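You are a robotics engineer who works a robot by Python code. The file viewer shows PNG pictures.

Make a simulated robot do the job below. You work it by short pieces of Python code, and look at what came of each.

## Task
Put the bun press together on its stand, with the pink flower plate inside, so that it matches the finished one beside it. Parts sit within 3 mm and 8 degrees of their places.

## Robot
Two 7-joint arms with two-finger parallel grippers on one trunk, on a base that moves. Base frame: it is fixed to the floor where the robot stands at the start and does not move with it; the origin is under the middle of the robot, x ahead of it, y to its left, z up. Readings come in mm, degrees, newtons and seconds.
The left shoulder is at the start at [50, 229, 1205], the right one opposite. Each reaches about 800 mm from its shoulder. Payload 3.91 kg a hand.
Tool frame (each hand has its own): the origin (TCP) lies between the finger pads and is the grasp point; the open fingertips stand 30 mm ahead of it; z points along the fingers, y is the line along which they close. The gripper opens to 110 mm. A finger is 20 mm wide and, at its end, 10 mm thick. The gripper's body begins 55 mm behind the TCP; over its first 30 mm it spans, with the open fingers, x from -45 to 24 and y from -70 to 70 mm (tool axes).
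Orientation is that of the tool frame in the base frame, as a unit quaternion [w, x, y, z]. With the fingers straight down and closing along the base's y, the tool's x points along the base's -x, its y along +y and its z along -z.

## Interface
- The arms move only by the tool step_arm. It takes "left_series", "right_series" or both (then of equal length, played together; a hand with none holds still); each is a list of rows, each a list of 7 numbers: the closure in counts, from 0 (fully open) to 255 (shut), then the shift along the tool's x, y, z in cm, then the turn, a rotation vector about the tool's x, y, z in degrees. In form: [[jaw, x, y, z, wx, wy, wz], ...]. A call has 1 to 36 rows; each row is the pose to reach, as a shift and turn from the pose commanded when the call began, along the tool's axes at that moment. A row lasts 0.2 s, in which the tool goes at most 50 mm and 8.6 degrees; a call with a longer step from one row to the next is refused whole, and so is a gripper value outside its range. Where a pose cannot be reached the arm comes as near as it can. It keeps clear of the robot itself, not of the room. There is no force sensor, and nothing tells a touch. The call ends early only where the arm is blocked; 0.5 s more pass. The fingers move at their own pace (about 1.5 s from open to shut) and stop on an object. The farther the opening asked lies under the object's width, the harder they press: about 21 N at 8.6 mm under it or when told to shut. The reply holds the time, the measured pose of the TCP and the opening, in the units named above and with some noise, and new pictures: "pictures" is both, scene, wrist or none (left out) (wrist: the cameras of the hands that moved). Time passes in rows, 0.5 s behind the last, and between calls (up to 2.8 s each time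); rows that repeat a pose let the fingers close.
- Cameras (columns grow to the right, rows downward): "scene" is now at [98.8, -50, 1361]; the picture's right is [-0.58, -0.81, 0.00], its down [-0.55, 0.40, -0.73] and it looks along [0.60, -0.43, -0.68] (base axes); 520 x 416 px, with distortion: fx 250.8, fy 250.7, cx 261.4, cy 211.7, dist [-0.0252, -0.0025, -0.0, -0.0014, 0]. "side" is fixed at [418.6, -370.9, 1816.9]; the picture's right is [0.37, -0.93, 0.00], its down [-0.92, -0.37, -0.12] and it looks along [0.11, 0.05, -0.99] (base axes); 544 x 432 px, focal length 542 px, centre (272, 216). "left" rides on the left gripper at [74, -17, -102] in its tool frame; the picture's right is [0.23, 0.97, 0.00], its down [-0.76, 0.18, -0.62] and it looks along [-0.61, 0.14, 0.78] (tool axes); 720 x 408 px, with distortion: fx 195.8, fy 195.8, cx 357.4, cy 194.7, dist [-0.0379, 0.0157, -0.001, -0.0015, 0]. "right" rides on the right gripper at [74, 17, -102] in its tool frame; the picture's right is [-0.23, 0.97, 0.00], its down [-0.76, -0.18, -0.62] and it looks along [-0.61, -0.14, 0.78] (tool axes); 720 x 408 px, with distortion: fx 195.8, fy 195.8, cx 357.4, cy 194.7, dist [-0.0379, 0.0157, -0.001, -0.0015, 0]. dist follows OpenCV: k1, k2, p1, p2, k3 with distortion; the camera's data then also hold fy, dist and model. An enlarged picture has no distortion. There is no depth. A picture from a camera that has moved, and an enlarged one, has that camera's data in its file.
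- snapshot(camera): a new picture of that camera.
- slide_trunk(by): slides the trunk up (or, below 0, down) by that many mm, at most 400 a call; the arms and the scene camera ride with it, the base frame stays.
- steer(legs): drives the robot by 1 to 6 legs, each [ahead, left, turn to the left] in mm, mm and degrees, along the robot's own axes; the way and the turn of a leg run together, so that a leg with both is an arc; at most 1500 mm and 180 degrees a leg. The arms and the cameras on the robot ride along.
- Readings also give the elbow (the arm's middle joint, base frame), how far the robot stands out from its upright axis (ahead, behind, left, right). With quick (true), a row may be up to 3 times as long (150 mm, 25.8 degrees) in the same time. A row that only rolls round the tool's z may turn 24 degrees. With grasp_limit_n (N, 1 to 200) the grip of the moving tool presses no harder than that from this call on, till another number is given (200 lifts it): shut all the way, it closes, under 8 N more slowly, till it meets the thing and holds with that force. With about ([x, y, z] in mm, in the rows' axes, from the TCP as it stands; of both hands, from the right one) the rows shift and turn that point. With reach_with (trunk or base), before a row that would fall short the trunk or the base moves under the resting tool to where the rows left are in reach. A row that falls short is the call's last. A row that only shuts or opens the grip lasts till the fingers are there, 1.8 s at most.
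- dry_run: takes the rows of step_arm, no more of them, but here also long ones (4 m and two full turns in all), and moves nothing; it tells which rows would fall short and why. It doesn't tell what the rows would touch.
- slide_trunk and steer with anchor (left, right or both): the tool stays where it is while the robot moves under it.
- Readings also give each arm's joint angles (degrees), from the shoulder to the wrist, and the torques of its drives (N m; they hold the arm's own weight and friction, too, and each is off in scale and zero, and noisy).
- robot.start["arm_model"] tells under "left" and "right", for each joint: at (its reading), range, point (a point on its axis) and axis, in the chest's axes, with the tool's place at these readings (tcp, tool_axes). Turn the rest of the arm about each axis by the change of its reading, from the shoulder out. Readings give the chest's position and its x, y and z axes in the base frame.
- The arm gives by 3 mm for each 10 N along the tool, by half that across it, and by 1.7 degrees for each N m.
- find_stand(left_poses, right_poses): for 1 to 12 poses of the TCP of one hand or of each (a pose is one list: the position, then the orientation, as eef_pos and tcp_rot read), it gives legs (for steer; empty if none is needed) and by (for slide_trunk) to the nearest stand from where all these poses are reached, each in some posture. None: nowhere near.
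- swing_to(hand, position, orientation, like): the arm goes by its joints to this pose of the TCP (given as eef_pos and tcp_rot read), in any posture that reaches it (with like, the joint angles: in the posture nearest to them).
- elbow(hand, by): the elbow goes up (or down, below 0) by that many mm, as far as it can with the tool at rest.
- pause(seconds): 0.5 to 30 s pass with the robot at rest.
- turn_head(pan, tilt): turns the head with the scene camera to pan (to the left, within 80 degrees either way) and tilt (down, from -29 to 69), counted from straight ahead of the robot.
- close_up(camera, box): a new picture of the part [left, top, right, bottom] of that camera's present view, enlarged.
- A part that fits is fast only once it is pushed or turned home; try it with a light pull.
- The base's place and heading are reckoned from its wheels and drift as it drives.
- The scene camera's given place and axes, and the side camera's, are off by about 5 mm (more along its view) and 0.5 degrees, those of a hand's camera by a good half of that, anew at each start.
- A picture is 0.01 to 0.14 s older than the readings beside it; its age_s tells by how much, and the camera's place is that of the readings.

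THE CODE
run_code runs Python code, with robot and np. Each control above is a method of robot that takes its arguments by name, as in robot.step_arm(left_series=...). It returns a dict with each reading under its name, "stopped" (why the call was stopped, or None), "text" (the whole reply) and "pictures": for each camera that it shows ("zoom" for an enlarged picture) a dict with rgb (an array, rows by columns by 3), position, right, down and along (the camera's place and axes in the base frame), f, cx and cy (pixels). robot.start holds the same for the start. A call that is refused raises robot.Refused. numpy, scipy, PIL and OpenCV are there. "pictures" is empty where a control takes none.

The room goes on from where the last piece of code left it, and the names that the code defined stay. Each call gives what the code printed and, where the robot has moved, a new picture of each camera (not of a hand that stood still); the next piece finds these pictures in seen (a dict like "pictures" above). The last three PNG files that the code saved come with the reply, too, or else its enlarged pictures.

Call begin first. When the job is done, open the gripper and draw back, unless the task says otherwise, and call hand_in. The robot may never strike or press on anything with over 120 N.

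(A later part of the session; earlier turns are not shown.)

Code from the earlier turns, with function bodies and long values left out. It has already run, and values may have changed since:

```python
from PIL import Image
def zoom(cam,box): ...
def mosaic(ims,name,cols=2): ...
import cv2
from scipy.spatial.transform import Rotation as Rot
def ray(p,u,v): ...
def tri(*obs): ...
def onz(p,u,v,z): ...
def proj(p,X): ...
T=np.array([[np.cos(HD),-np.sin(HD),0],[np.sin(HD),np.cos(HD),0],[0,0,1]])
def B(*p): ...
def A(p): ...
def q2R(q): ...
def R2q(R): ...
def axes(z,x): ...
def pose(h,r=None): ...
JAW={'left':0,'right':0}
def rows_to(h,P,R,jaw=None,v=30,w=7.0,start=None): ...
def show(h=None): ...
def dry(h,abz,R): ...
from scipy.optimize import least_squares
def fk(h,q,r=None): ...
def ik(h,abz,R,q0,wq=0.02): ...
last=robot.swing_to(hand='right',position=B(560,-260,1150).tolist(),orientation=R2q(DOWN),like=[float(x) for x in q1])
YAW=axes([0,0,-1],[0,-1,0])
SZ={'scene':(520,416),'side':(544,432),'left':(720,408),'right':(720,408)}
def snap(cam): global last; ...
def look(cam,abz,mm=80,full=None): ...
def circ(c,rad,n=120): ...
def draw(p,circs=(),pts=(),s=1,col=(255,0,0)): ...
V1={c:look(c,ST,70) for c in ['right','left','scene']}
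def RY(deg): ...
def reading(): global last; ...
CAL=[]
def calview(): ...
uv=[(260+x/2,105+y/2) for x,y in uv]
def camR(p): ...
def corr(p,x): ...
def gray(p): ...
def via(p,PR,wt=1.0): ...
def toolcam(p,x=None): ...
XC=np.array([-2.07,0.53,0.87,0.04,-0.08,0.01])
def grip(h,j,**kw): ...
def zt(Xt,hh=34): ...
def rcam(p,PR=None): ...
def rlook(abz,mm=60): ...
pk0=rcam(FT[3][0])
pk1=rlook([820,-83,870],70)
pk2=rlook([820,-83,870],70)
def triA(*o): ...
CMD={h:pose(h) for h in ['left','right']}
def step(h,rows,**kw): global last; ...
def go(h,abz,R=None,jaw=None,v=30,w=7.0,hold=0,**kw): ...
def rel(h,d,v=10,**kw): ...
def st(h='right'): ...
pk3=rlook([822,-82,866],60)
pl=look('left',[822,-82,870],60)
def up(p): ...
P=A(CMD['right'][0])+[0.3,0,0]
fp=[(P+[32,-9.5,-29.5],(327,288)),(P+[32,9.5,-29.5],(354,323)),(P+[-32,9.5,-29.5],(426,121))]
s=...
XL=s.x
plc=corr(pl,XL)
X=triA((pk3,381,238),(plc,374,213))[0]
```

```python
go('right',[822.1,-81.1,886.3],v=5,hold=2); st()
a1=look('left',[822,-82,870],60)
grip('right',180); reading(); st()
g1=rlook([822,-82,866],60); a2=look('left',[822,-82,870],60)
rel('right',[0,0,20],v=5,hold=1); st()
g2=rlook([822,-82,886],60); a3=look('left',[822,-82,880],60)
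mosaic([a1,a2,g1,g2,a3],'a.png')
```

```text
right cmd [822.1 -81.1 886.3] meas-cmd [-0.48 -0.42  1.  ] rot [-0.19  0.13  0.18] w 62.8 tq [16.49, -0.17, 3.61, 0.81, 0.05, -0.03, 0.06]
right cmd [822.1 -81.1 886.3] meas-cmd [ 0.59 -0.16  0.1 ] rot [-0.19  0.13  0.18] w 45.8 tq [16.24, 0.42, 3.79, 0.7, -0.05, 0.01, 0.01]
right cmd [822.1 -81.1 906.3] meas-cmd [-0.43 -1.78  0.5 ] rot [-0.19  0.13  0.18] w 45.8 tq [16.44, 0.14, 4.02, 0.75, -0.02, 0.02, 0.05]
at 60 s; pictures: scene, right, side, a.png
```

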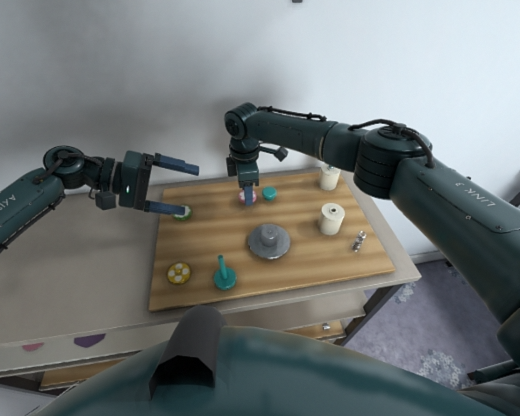

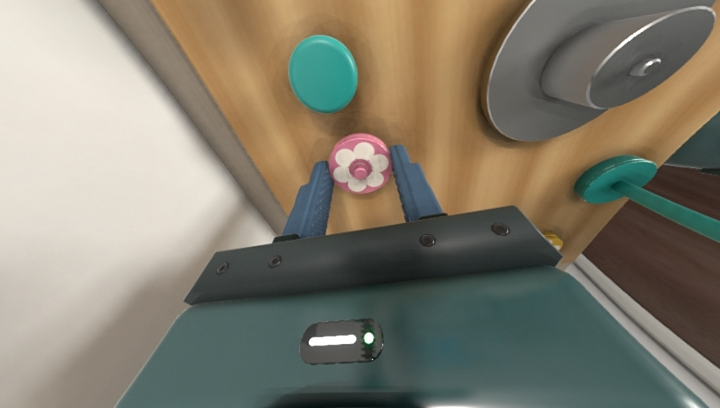

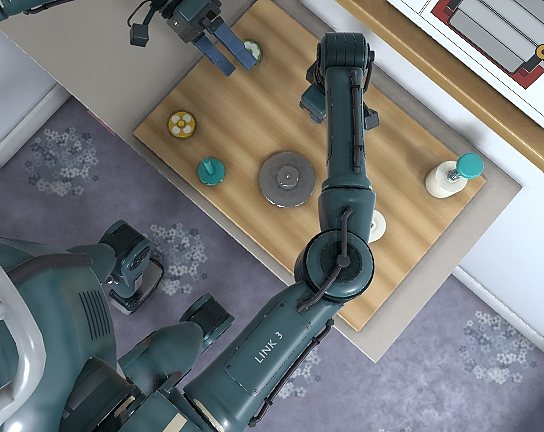

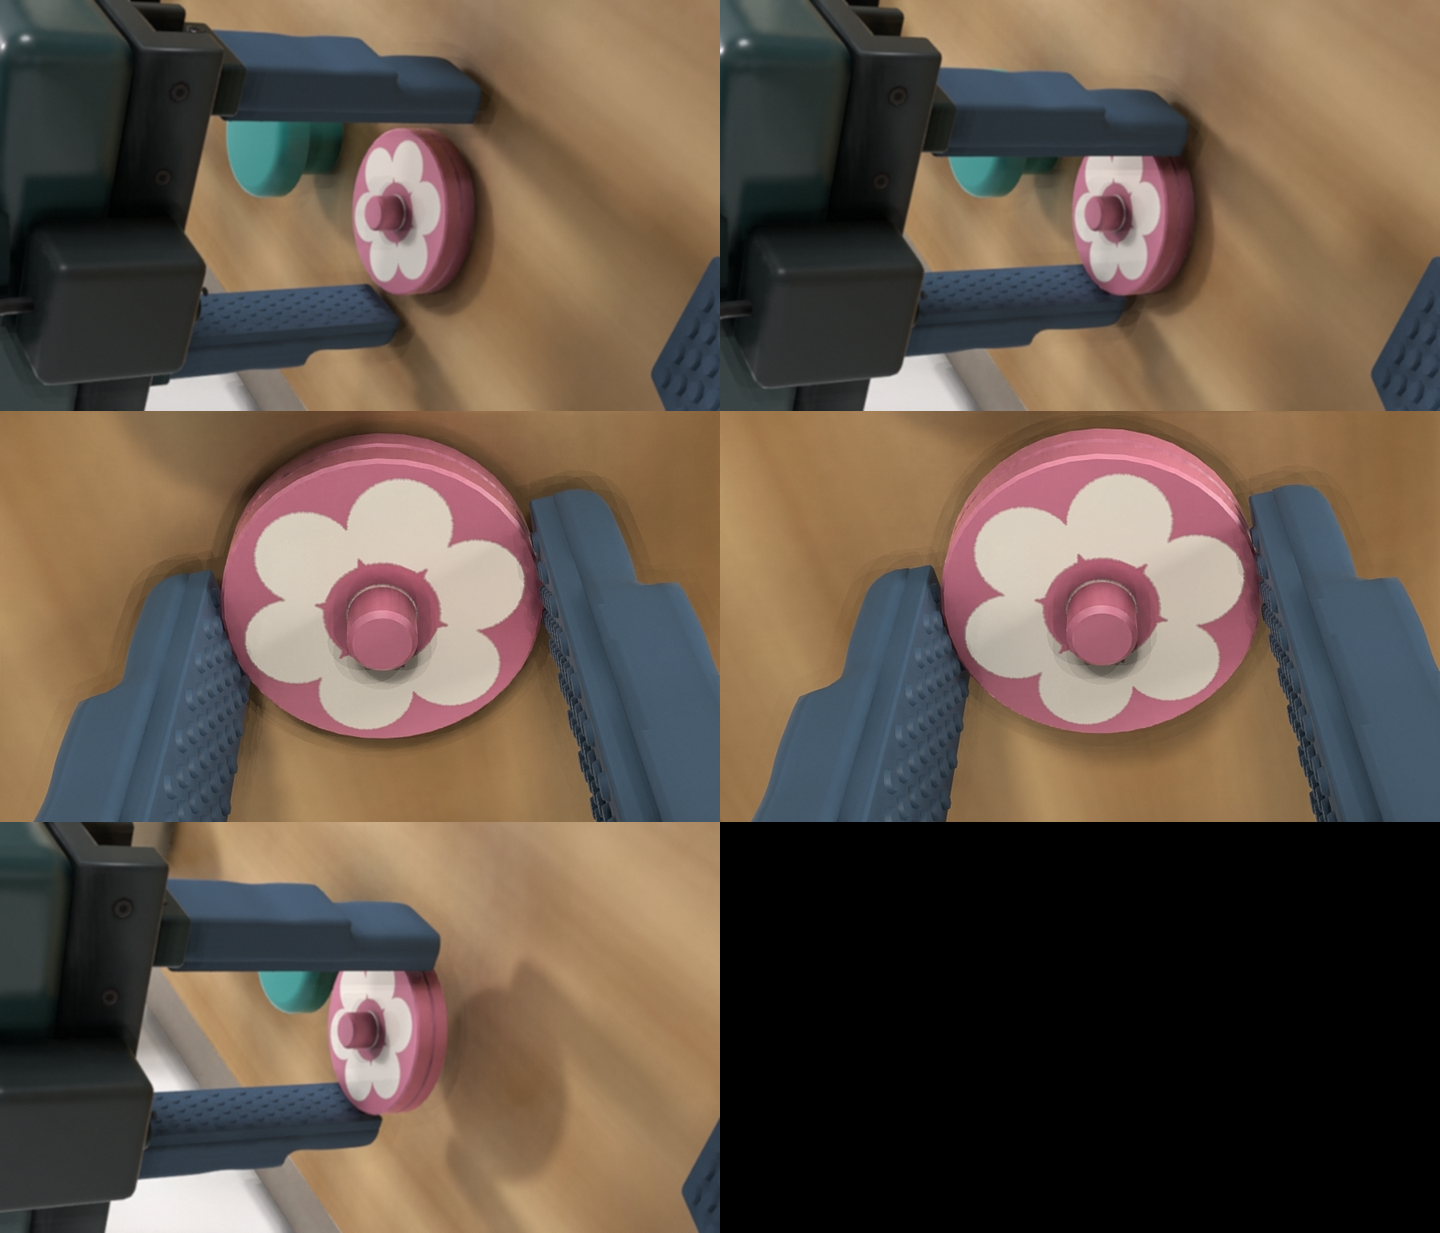

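```python
go('right',[822.1,-81.1,965],v=15)
go('right',[678.6,-113.9,965],v=20,hold=2); st()
def rcam(p,PR=None):
    # camera pose from the commanded pose (readings are noisier)
    return corr(via(p,PR or CMD['right'],1.0),XC)
def llook(abz,mm=60): return corr(look('left',abz,mm),XL)
PIN=np.array([678.8,-113.9,902.2])
h1=rlook(PIN+[0,0,15],70); h2=llook(PIN+[0,0,10],60); h3=look('scene',PIN+[0,0,0],120)
Pc=A(CMD['right'][0]); STUB=Pc+[0.3,0,-14]
cs=[(PIN,2.2),(PIN-[0,0,4],17.5),(STUB,4),(STUB-[0,0,8.3],22.5)]
mosaic([draw(h1,cs),draw(h2,cs),h3],'a.png')
```

```text
right cmd [ 678.6 -113.9  965. ] meas-cmd [ 0.12 -0.4  -0.4 ] rot [-0.19  0.13  0.18] w 45.8 tq [12.59, 0.97, 5.93, 1.04, -0.04, 0.06, 0.05]
at 63 s; pictures: scene, right, side, a.png
```

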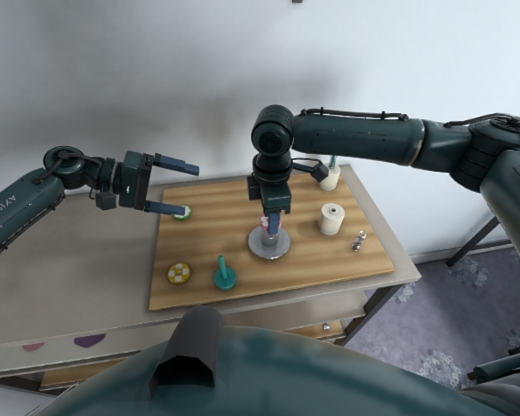

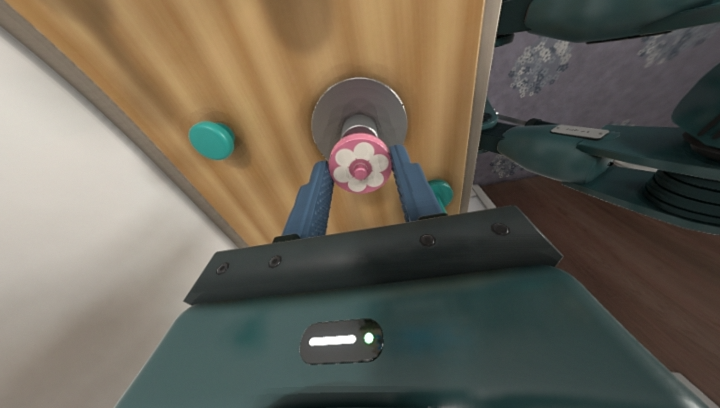

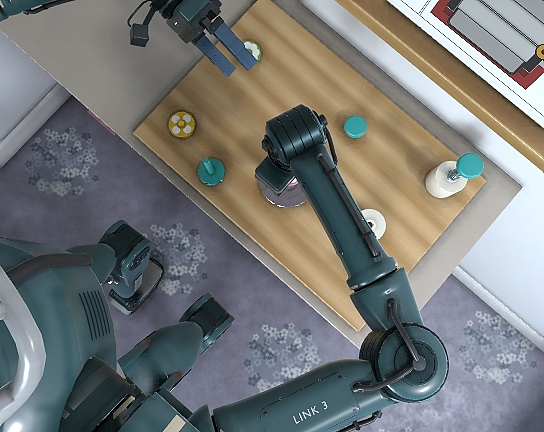

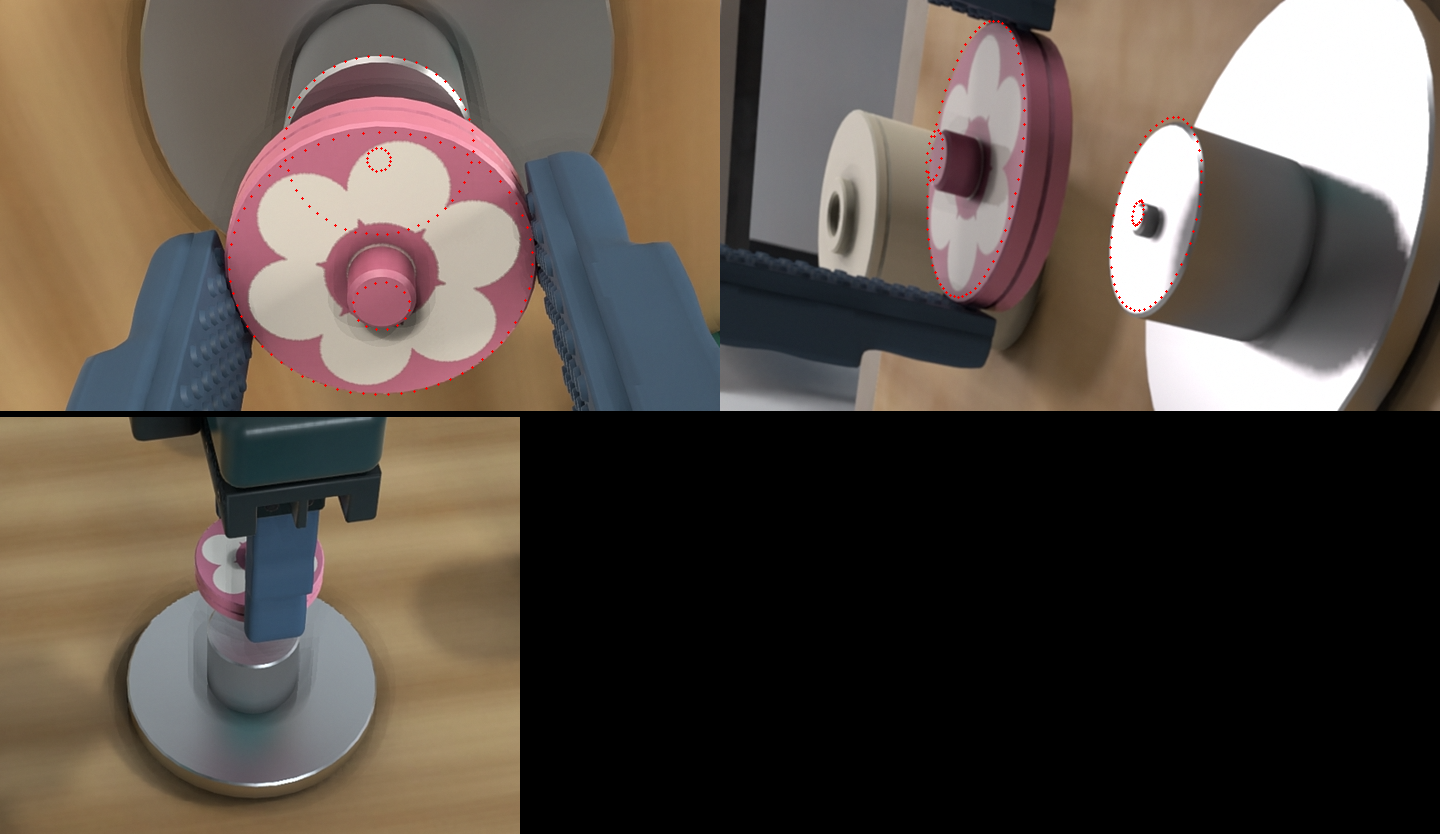

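```python
from scipy.ndimage import map_coordinates, gaussian_filter
def fitc(p,c,rad,arcs=((0,360),),win=6,fixr=False,it=3):
    """fit a level circle at height c[2] to picture edges; angles in table axes"""
    img=gaussian_filter(p['rgb'].astype(float),(0.8,0.8,0))
    th=np.radians(np.concatenate([np.arange(a_,b_,2.0) for a_,b_ in arcs])); x=np.array([c[0],c[1],rad],float)
    def pts(x,dth=0): return proj(p,(T@np.stack([x[0]+x[2]*np.cos(th+dth),x[1]+x[2]*np.sin(th+dth),c[2]+0*th])).T)
    for k in range(it):
        P0=pts(x); tg=pts(x,0.01)-P0; n=np.stack([tg[:,1],-tg[:,0]],1); n/=np.linalg.norm(n,axis=1)[:,None]
        ss=np.arange(-win,win+0.01,0.25); Q=P0[:,None]+ss[None,:,None]*n[:,None]
        val=np.stack([map_coordinates(img[...,ch],[Q[...,1]-0.5,Q[...,0]-0.5],order=1,mode='nearest') for ch in range(3)],-1)
        g=np.linalg.norm(np.gradient(val,axis=1),axis=2); E=P0+ss[g.argmax(1)][:,None]*n
        ok=(P0[:,0]>win)&(P0[:,0]<img.shape[1]-win)&(P0[:,1]>win)&(P0[:,1]<img.shape[0]-win)
        s=least_squares(lambda y:np.r_[((pts(y)-E)*n).sum(1)[ok],(y[2]-rad)*(100 if fixr else 0.01)],x,loss='cauchy',f_scale=0.7); x=s.x; win=max(3,win*0.7)
    return x,round(float(np.median(abs(s.fun))),2)
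go('right',[678.6,-113.7,941],v=8,hold=2); st()
h1=rlook(PIN+[0,0,15],70); h2=llook(PIN+[0,0,10],60); h3=look('scene',PIN+[0,0,-10],100)
mosaic([h1,h2,cv2.resize(h3['rgb'],None,fx=1,fy=1)],'a.png')
Image.fromarray(cv2.resize(h3['rgb'],None,fx=2.5,fy=2.5,interpolation=cv2.INTER_CUBIC)).save('b.png')
```

```text
right cmd [ 678.6 -113.7  941. ] meas-cmd [-0.79 -1.02  0.6 ] rot [-0.19  0.13  0.18] w 45.8 tq [13.41, 0.39, 5.83, 1.21, 0.0, 0.0, 0.07]
at 65 s; pictures: scene, right, side, a.png, b.png
```

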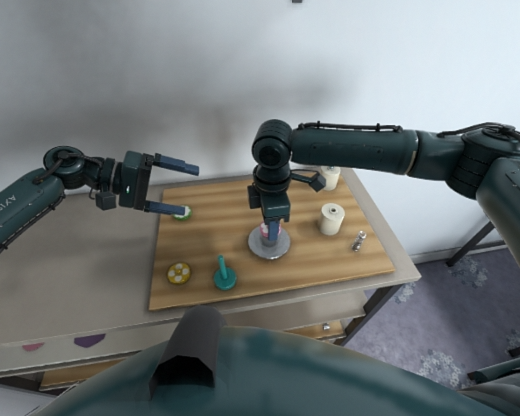

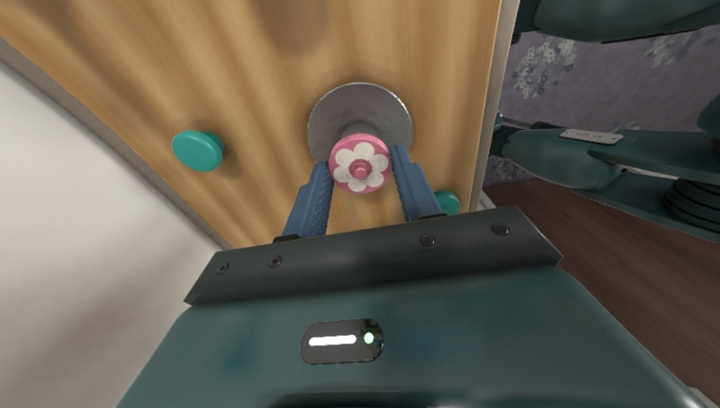

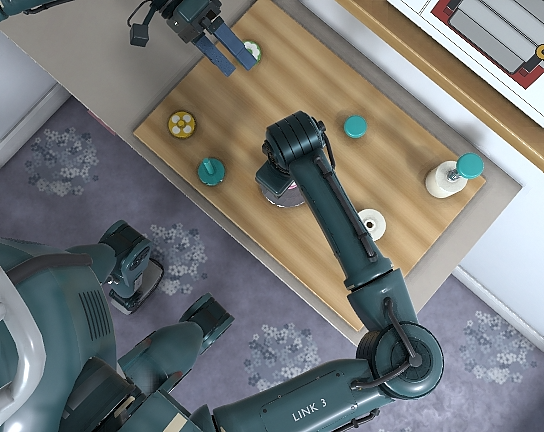

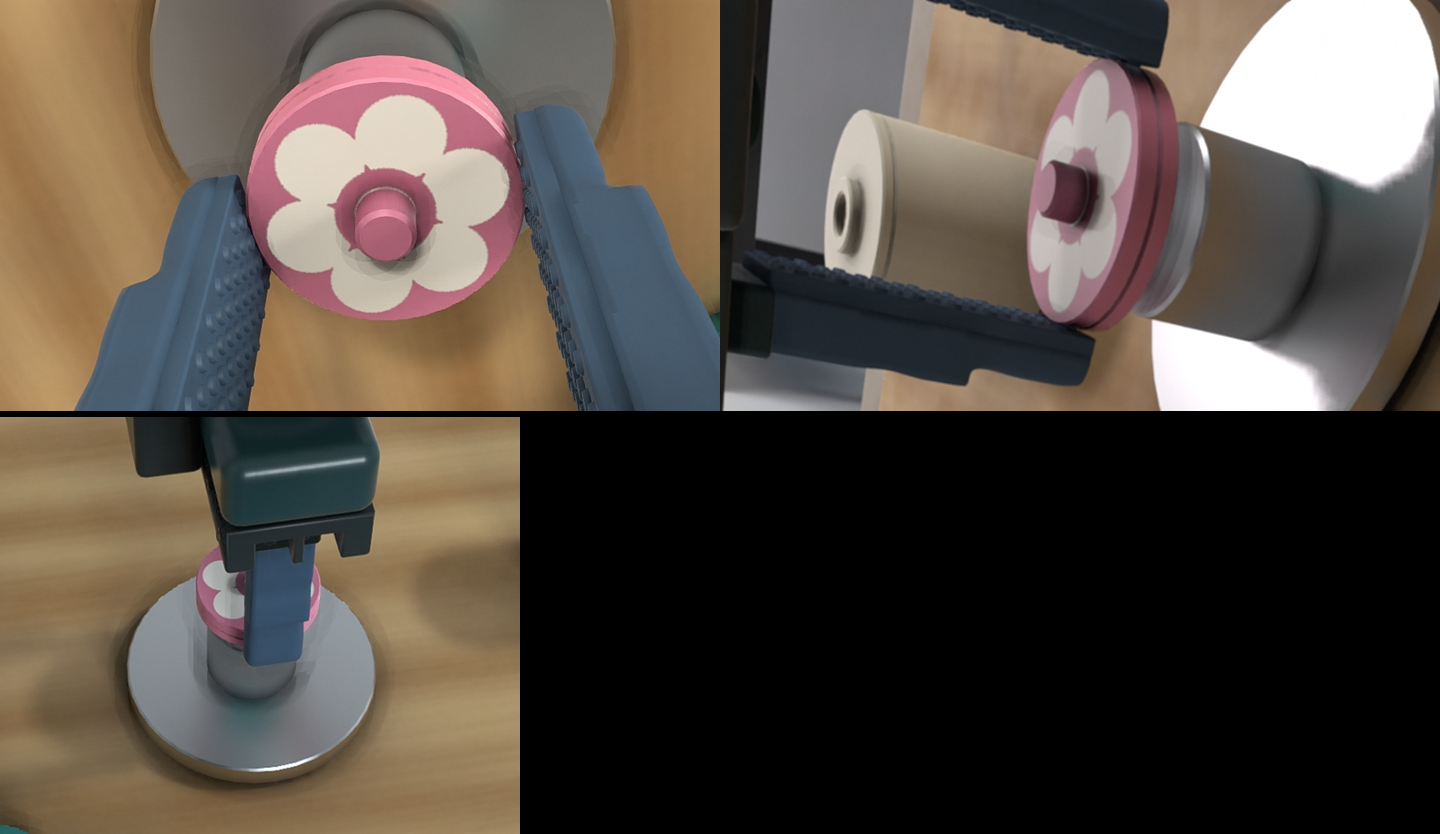

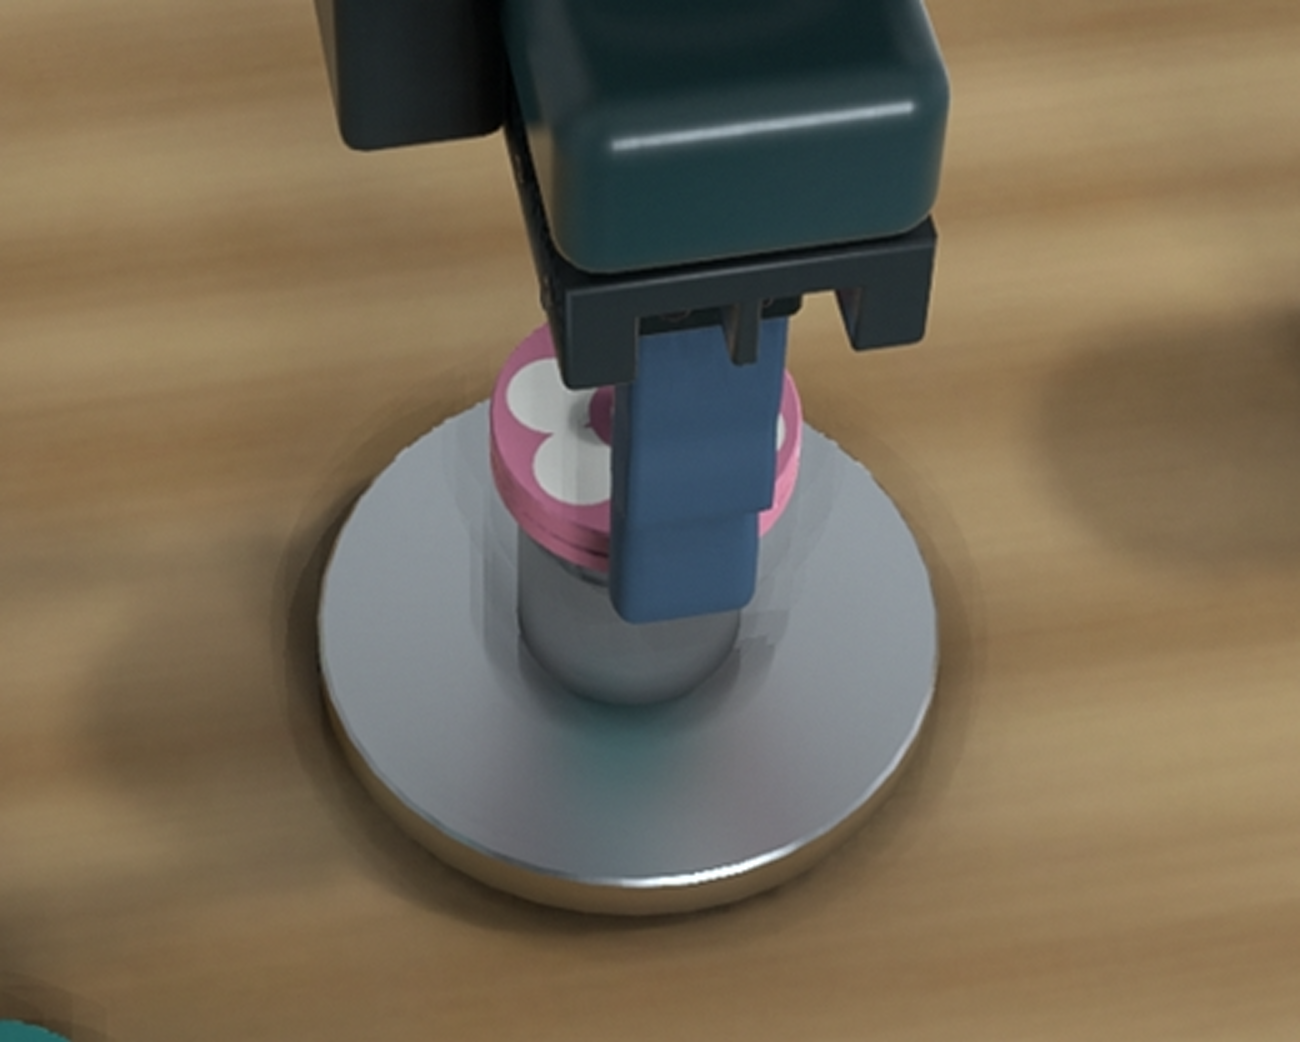

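```python
def lat(p,uvs,ref):
    """sideways offset (mm, + to the camera's left) of the mid bearing of outline points from an upright axis at ref, and the half width"""
    o=A(p['position']); d0=np.array(ref[:2])-o[:2]; D=np.linalg.norm(d0); az=[]
    for u,v in uvs:
        d=A(ray(p,u,v)[1]); az.append(np.arctan2(d0[0]*d[1]-d0[1]*d[0],d0@d[:2]))
    n=np.array([-d0[1],d0[0]])/D
    return round(float(D*np.mean(az)),2),round(float(D*np.sin(np.ptp(az)/2)),2),np.round(n,2).tolist()
k=2.5
print('scene plate',lat(h3,[(490/k,425/k),(802/k,445/k)],PIN),'ped',lat(h3,[(517/k,590/k),(742/k,612/k)],PIN),'disc',lat(h3,[(318/k,620/k),(937/k,665/k)],PIN))
print('left plate',lat(h2,[(400,58),(373,331)],PIN),'ped',lat(h2,[(530,142),(490,331)],PIN))
print('right plate top',fitc(h1,[678.9,-114,918.4],23,[(0,180)]),'disc',fitc(h1,[678.8,-114,865.5],50,[(150,390)],win=10))
print('scene disc',fitc(h3,[678.8,-111,866],50,[(40,320)],win=14), A(h3['position']))
```

```text
scene plate (2.64, 23.57, [0.23, 0.97]) ped (4.11, 18.0, [0.23, 0.97]) disc (4.18, 49.73, [0.23, 0.97])
left plate (0.35, 23.28, [1.0, 0.02]) ped (0.78, 17.76, [1.0, 0.02])
right plate top (array([ 678.57, -114.08,   23.07]), 0.33) disc (array([ 679.04, -113.1 ,   49.53]), 0.62)
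scene disc (array([ 680.99, -110.12,   49.94]), 0.35) [ 337.95  -33.17 1358.4 ]
at 65 s; pictures: none, as the robot has not moved
```

```python
go('right',[679.05,-112.4,937],v=2,hold=2); st()
h1=rlook(PIN+[0,0,15],70); h2=llook(PIN+[0,0,10],60); h3=look('scene',PIN+[0,0,-10],100)
print('right plate top',fitc(h1,[679.2,-113,914.4],23,[(0,180)]),'disc',fitc(h1,[678.8,-114,865.5],50,[(150,390)],win=10))
print('scene plate',fitc(h3,[681,-110,910],23.2,[(60,150),(225,290)],win=6,fixr=True),'disc',fitc(h3,[681,-110,866],50,[(40,320)],win=8))
mosaic([h1,h2],'a.png')
Image.fromarray(cv2.resize(h3['rgb'],None,fx=2.5,fy=2.5,interpolation=cv2.INTER_CUBIC)).save('b.png')
```

```text
right cmd [ 679.05 -112.4   937.  ] meas-cmd [-0.7  -0.54  1.1 ] rot [-0.19  0.13  0.18] w 45.8 tq [12.87, 0.25, 5.88, 0.8, 0.0, -0.02, 0.02]
right plate top (array([ 679.14, -112.55,   22.87]), 0.28) disc (array([ 679.02, -113.64,   49.53]), 0.53)
scene plate (array([ 679.63, -108.05,   23.2 ]), 1.73) disc (array([ 681.01, -110.14,   49.95]), 0.3)
at 66 s; pictures: scene, right, side, a.png, b.png
```

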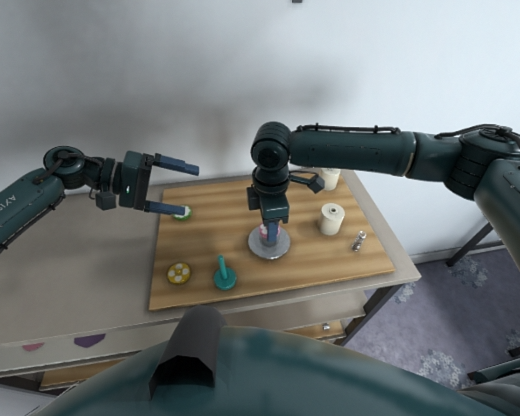

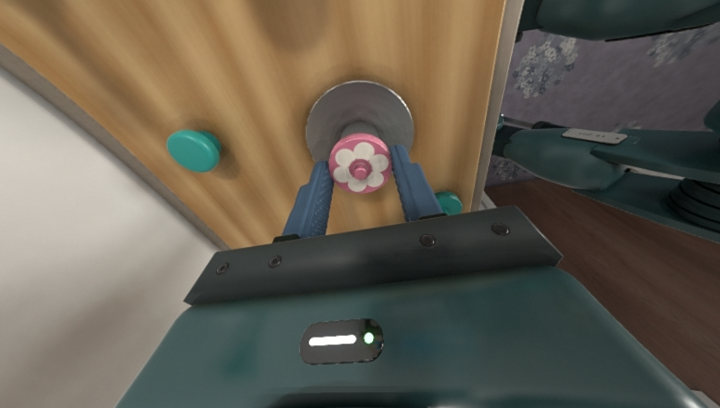

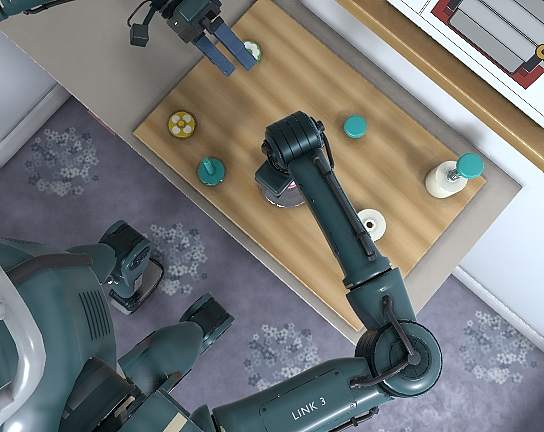

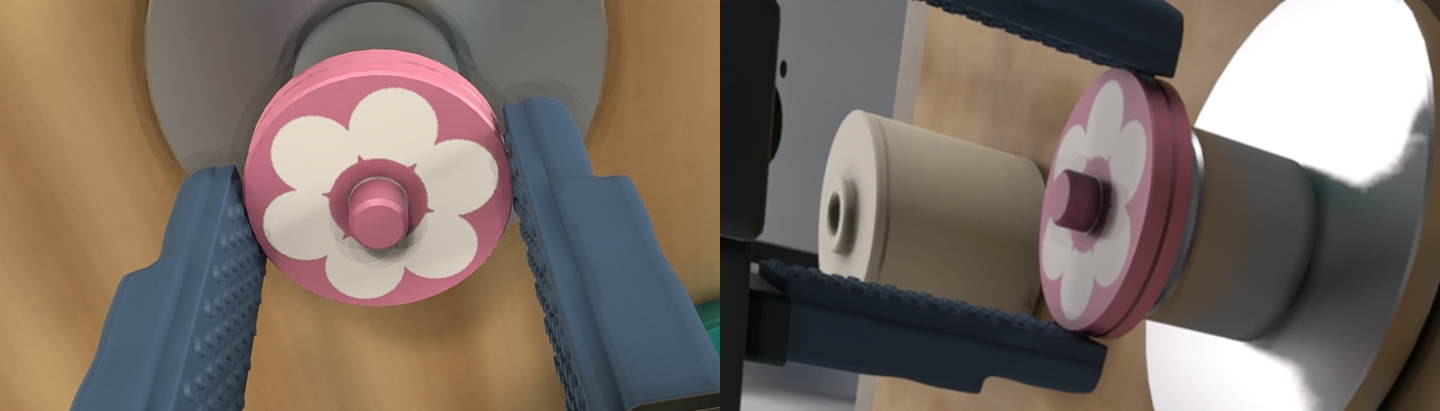

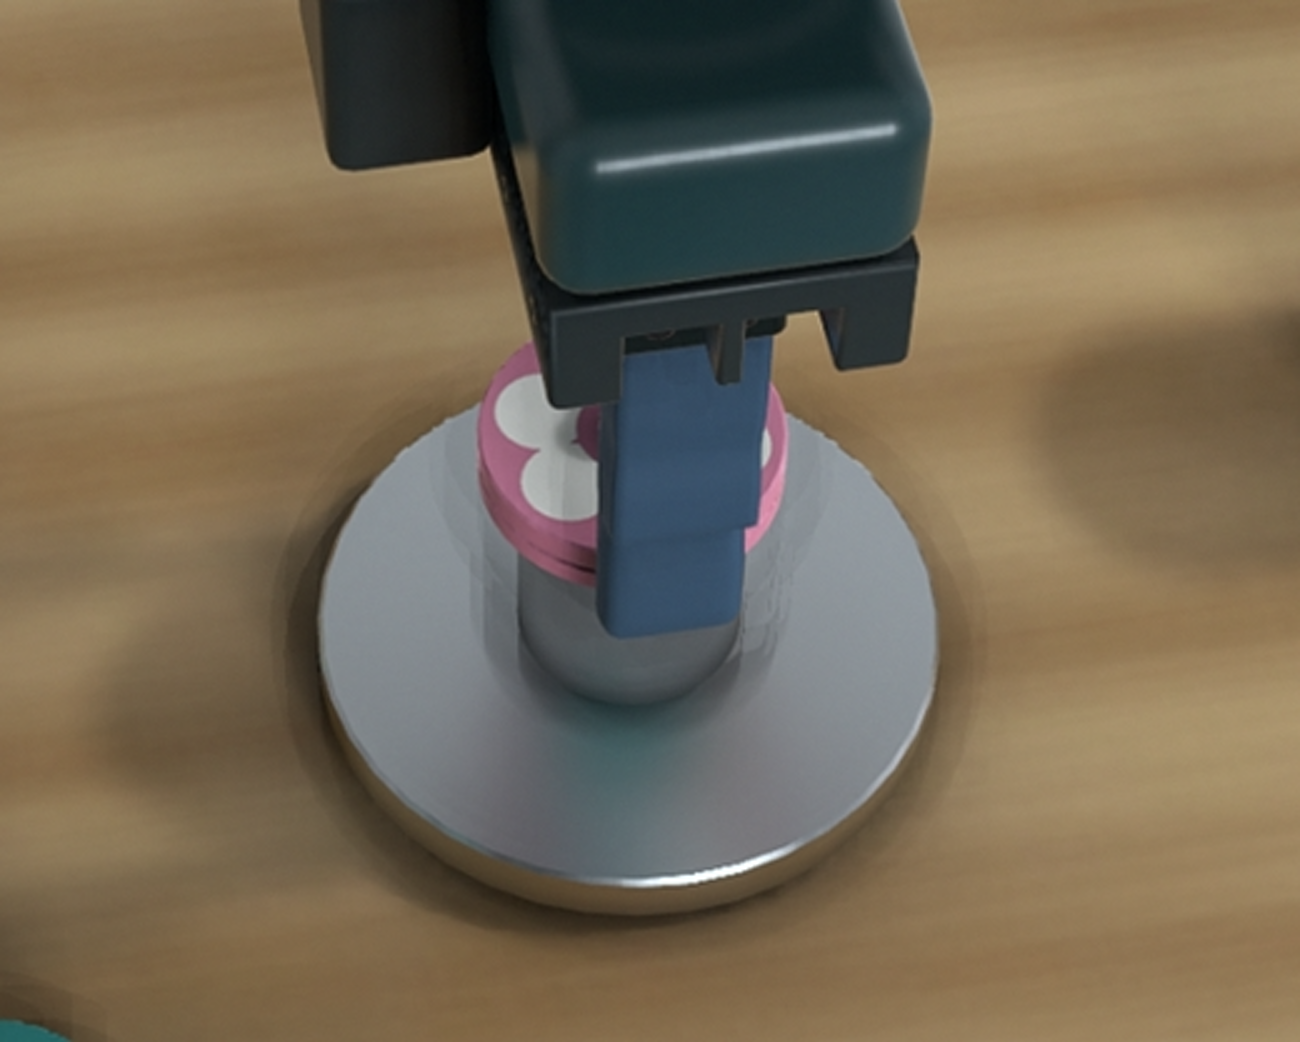

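```python
print('scene plate',lat(h3,[(477/k,440/k),(789/k,460/k)],PIN))
LB=None
def fixedbox(cam,abz,mm):
    p=snap(cam); X=B(abz); u,v=proj(p,X)[0]; dep=(X-p['position'])@p['along']; hh=max(mm/2*p['f']/dep,SZ[cam][1]/12); hw=hh*1.25
    W,Hh=SZ[cam]; l=np.clip(u-hw,0,W-2*hw); t_=np.clip(v-hh,0,Hh-2*hh)
    return [l,t_,l+2*hw,t_+2*hh]
LB=fixedbox('left',PIN+[0,0,5],60)
ims=[]
for z in [933,931,929.5]:
    go('right',[679.05,-112.6,z],v=1.5,hold=2); st()
    ims.append(zoom('left',LB)); ims.append(rlook(A(CMD['right'][0])-[0,0,22],60))
mosaic(ims,'a.png')
```

```text
scene plate (4.51, 23.69, [0.23, 0.97])
right cmd [ 679.05 -112.6   933.  ] meas-cmd [ 0.31 -0.2  -0.4 ] rot [-0.19  0.13  0.18] w 45.8 tq [12.74, 0.05, 5.87, 0.93, 0.05, -0.04, 0.0]
right cmd [ 679.05 -112.6   931.  ] meas-cmd [-0.28 -0.62 -0.2 ] rot [-0.19  0.13  0.18] w 45.8 tq [13.03, -0.14, 6.01, 0.83, 0.0, 0.03, 0.03]
right cmd [ 679.05 -112.6   929.5 ] meas-cmd [-0.25 -0.71  0.8 ] rot [-0.19  0.13  0.18] w 45.8 tq [12.1, 0.1, 5.59, 0.77, -0.03, 0.08, 0.07]
at 69 s; pictures: scene, right, side, a.png
```

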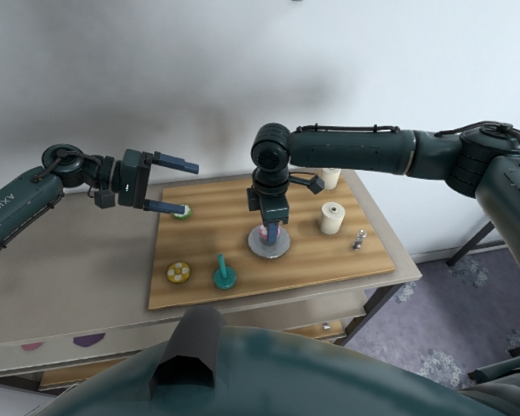

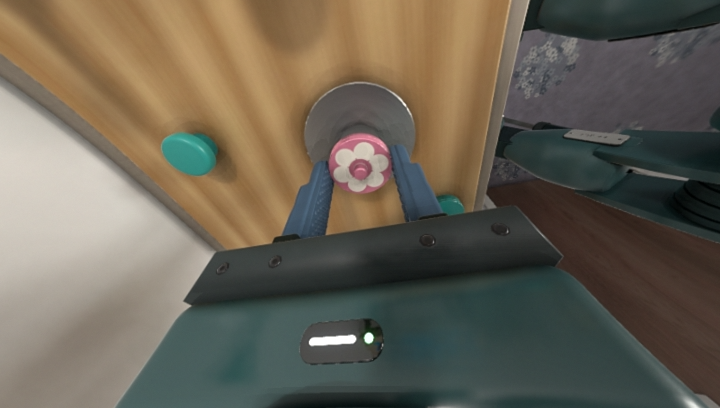

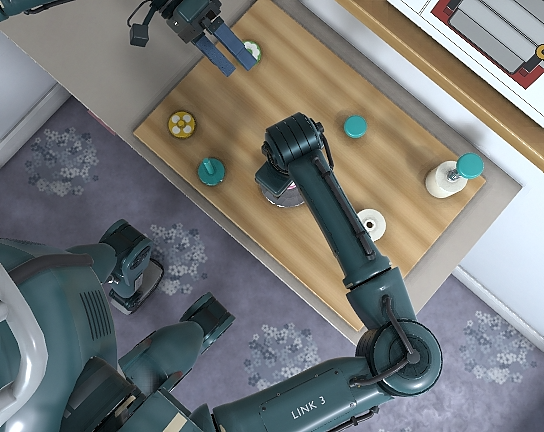

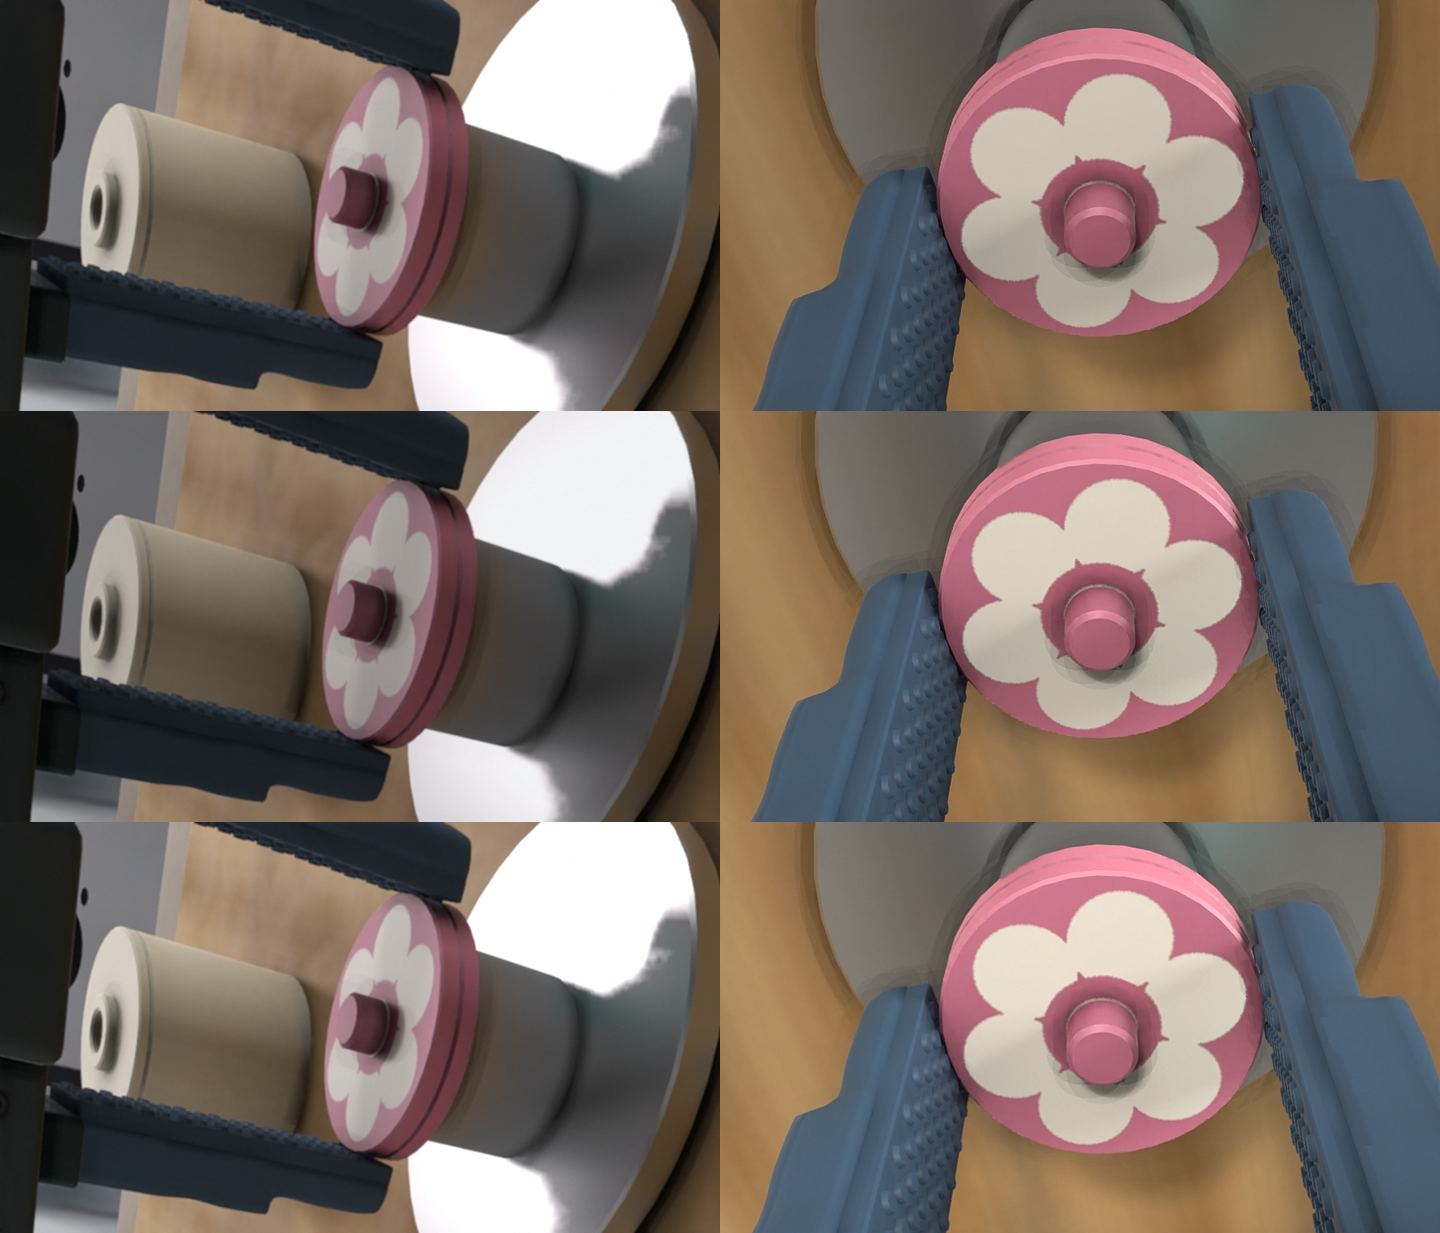

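```python
go('right',[679.05,-112.6,930.4],v=1.5,hold=1)
grip('right',105); reading(); st()
i1=zoom('left',LB); s1=rlook([679,-113,908],60)
print('plate top',fitc(s1,[679.2,-113,908],23,[(0,180)]))
rel('right',[0,0,45],v=10,hold=1)
s2=rlook([679,-113,908],70); i2=zoom('left',LB); s3=look('scene',PIN+[0,0,-10],100)
print('plate top',fitc(s2,[679.2,-113,908],23,[(0,180)]),'disc',fitc(s2,[678.8,-114,865.5],50,[(150,390)],win=10))
go('right',[640,-60,1020],v=20)
go('right',[600,-5,1010],v=20,hold=2); st()
q1=rlook([600,-5,905],130)
mosaic([i1,s1,i2,s2,s3,q1],'a.png')
```

```text
right cmd [ 679.05 -112.6   930.4 ] meas-cmd [-0.63 -0.85  1.5 ] rot [-0.19  0.13  0.18] w 64.8 tq [12.73, 0.06, 5.91, 1.08, 0.04, 0.01, 0.03]
plate top (array([ 679.2 , -112.8 ,   22.81]), 0.25)
plate top (array([ 678.29, -113.89,   23.34]), 0.24) disc (array([ 678.29, -114.19,   49.67]), 0.14)
right cmd [ 600.   -5. 1010.] meas-cmd [-1.5  -1.55  0.3 ] rot [-0.25  0.04  0.18] w 64.8 tq [11.91, -0.21, 6.22, 0.26, 0.1, 0.01, 0.1]
at 74 s; pictures: scene, right, side, a.png
```

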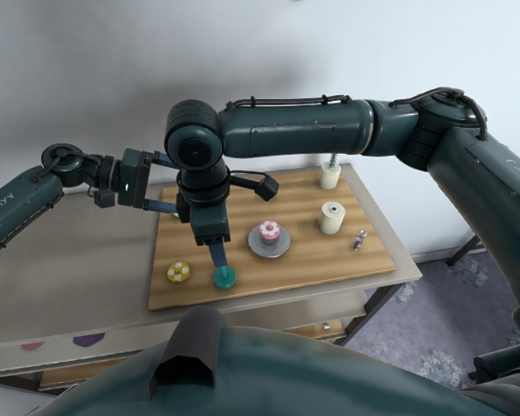

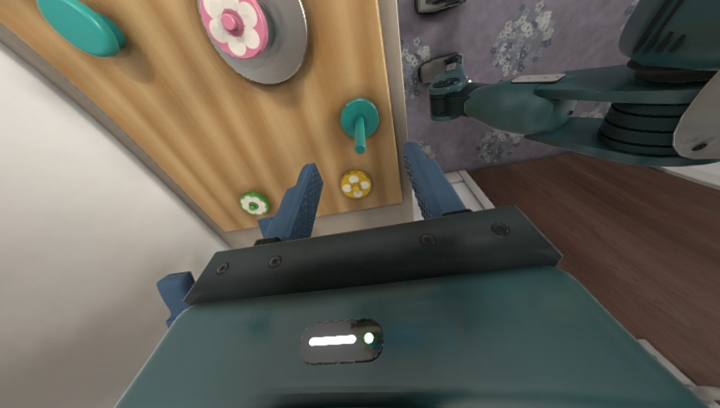

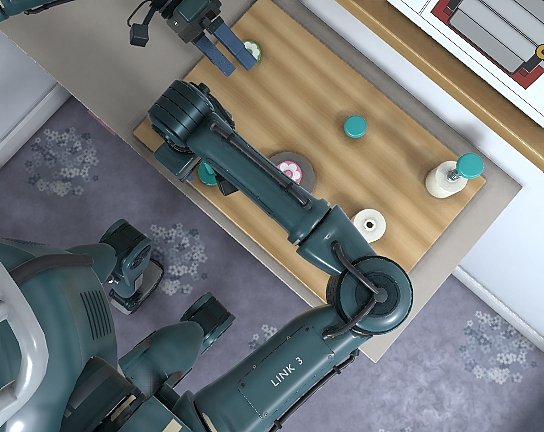

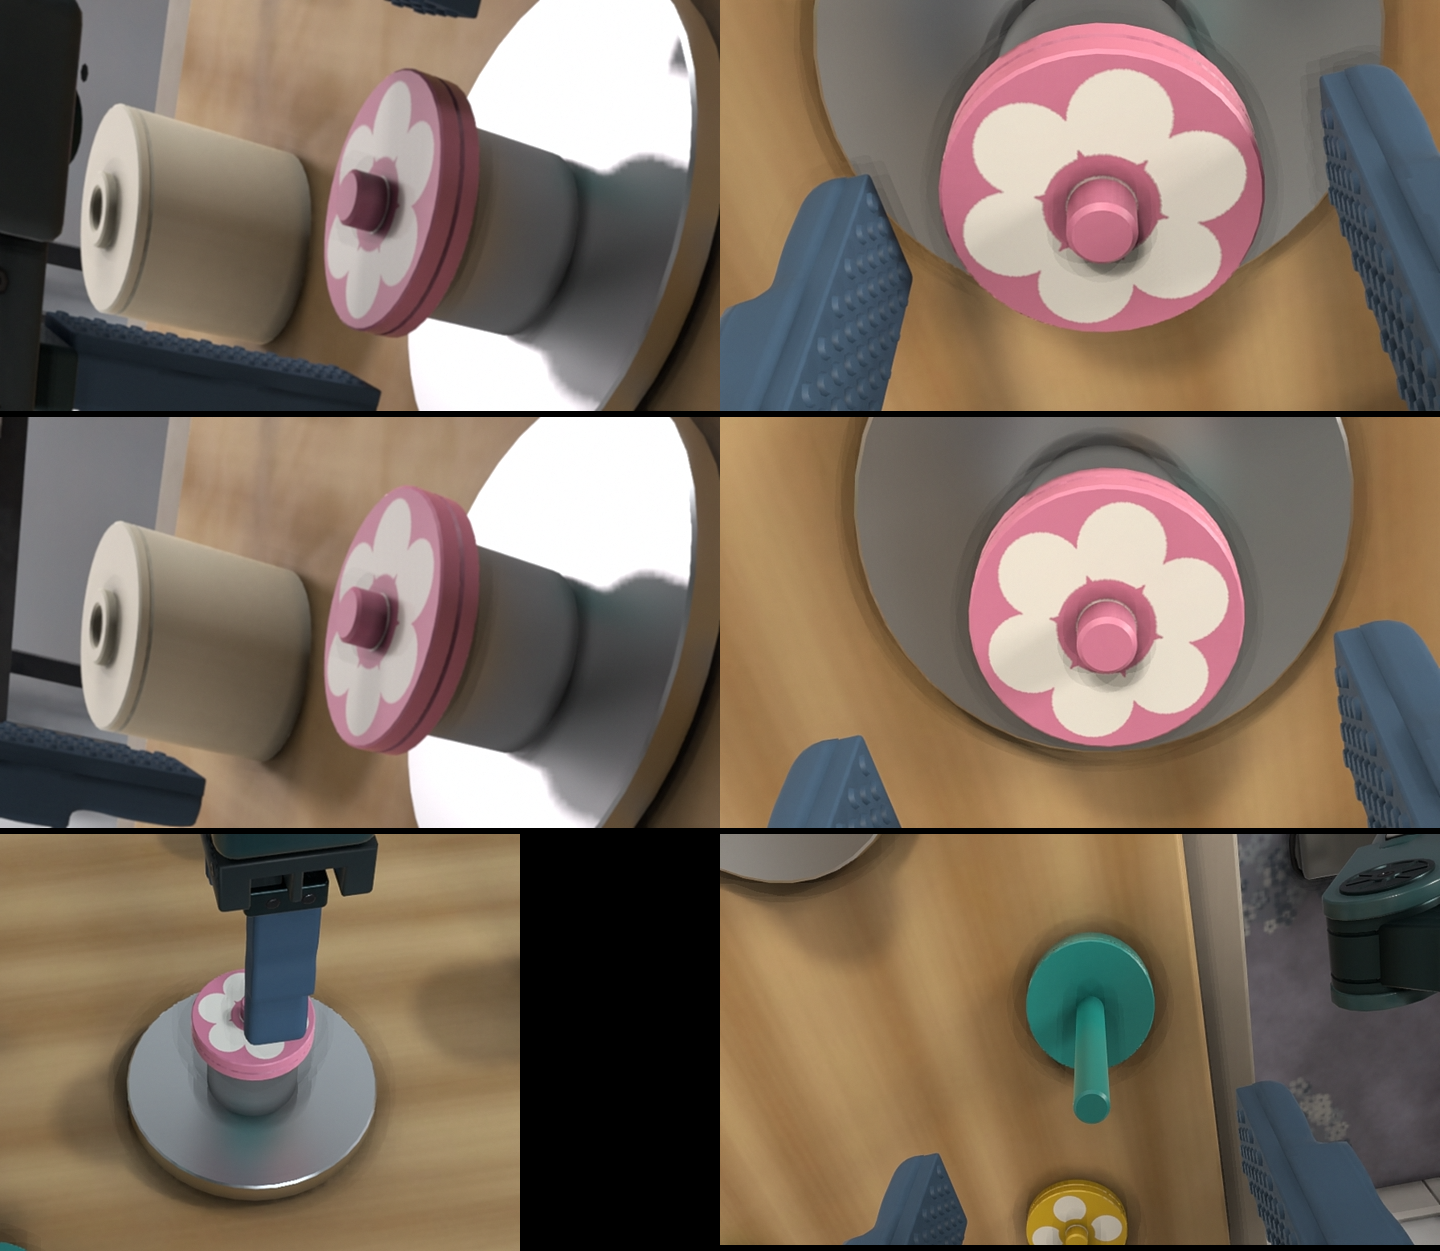

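```python
print('disc top',A(onz(q1,371,170,868)),'rod top',A(onz(q1,372,274,948)))
go('right',[599,-4.5,975],v=10,hold=2); st()
q2=rlook([599,-4.5,905],110); q3=look('scene',[601,-1,900],130)
mosaic([draw(q1,s=1),q2,q3],'a.png')
print(fitc(q1,A(onz(q1,371,170,868)),23,[(0,60),(120,180)]))
```

```text
disc top [599.39  -4.03 868.  ] rod top [600.43  -1.97 948.  ]
right cmd [599.   -4.5 975. ] meas-cmd [ 0.37 -0.9   0.6 ] rot [-0.19  0.13  0.18] w 64.8 tq [11.8, 0.52, 5.94, 0.59, -0.01, 0.1, 0.0]
(array([599.89,  -2.37,  23.2 ]), 0.04)
at 75 s; pictures: scene, right, side, a.png
```

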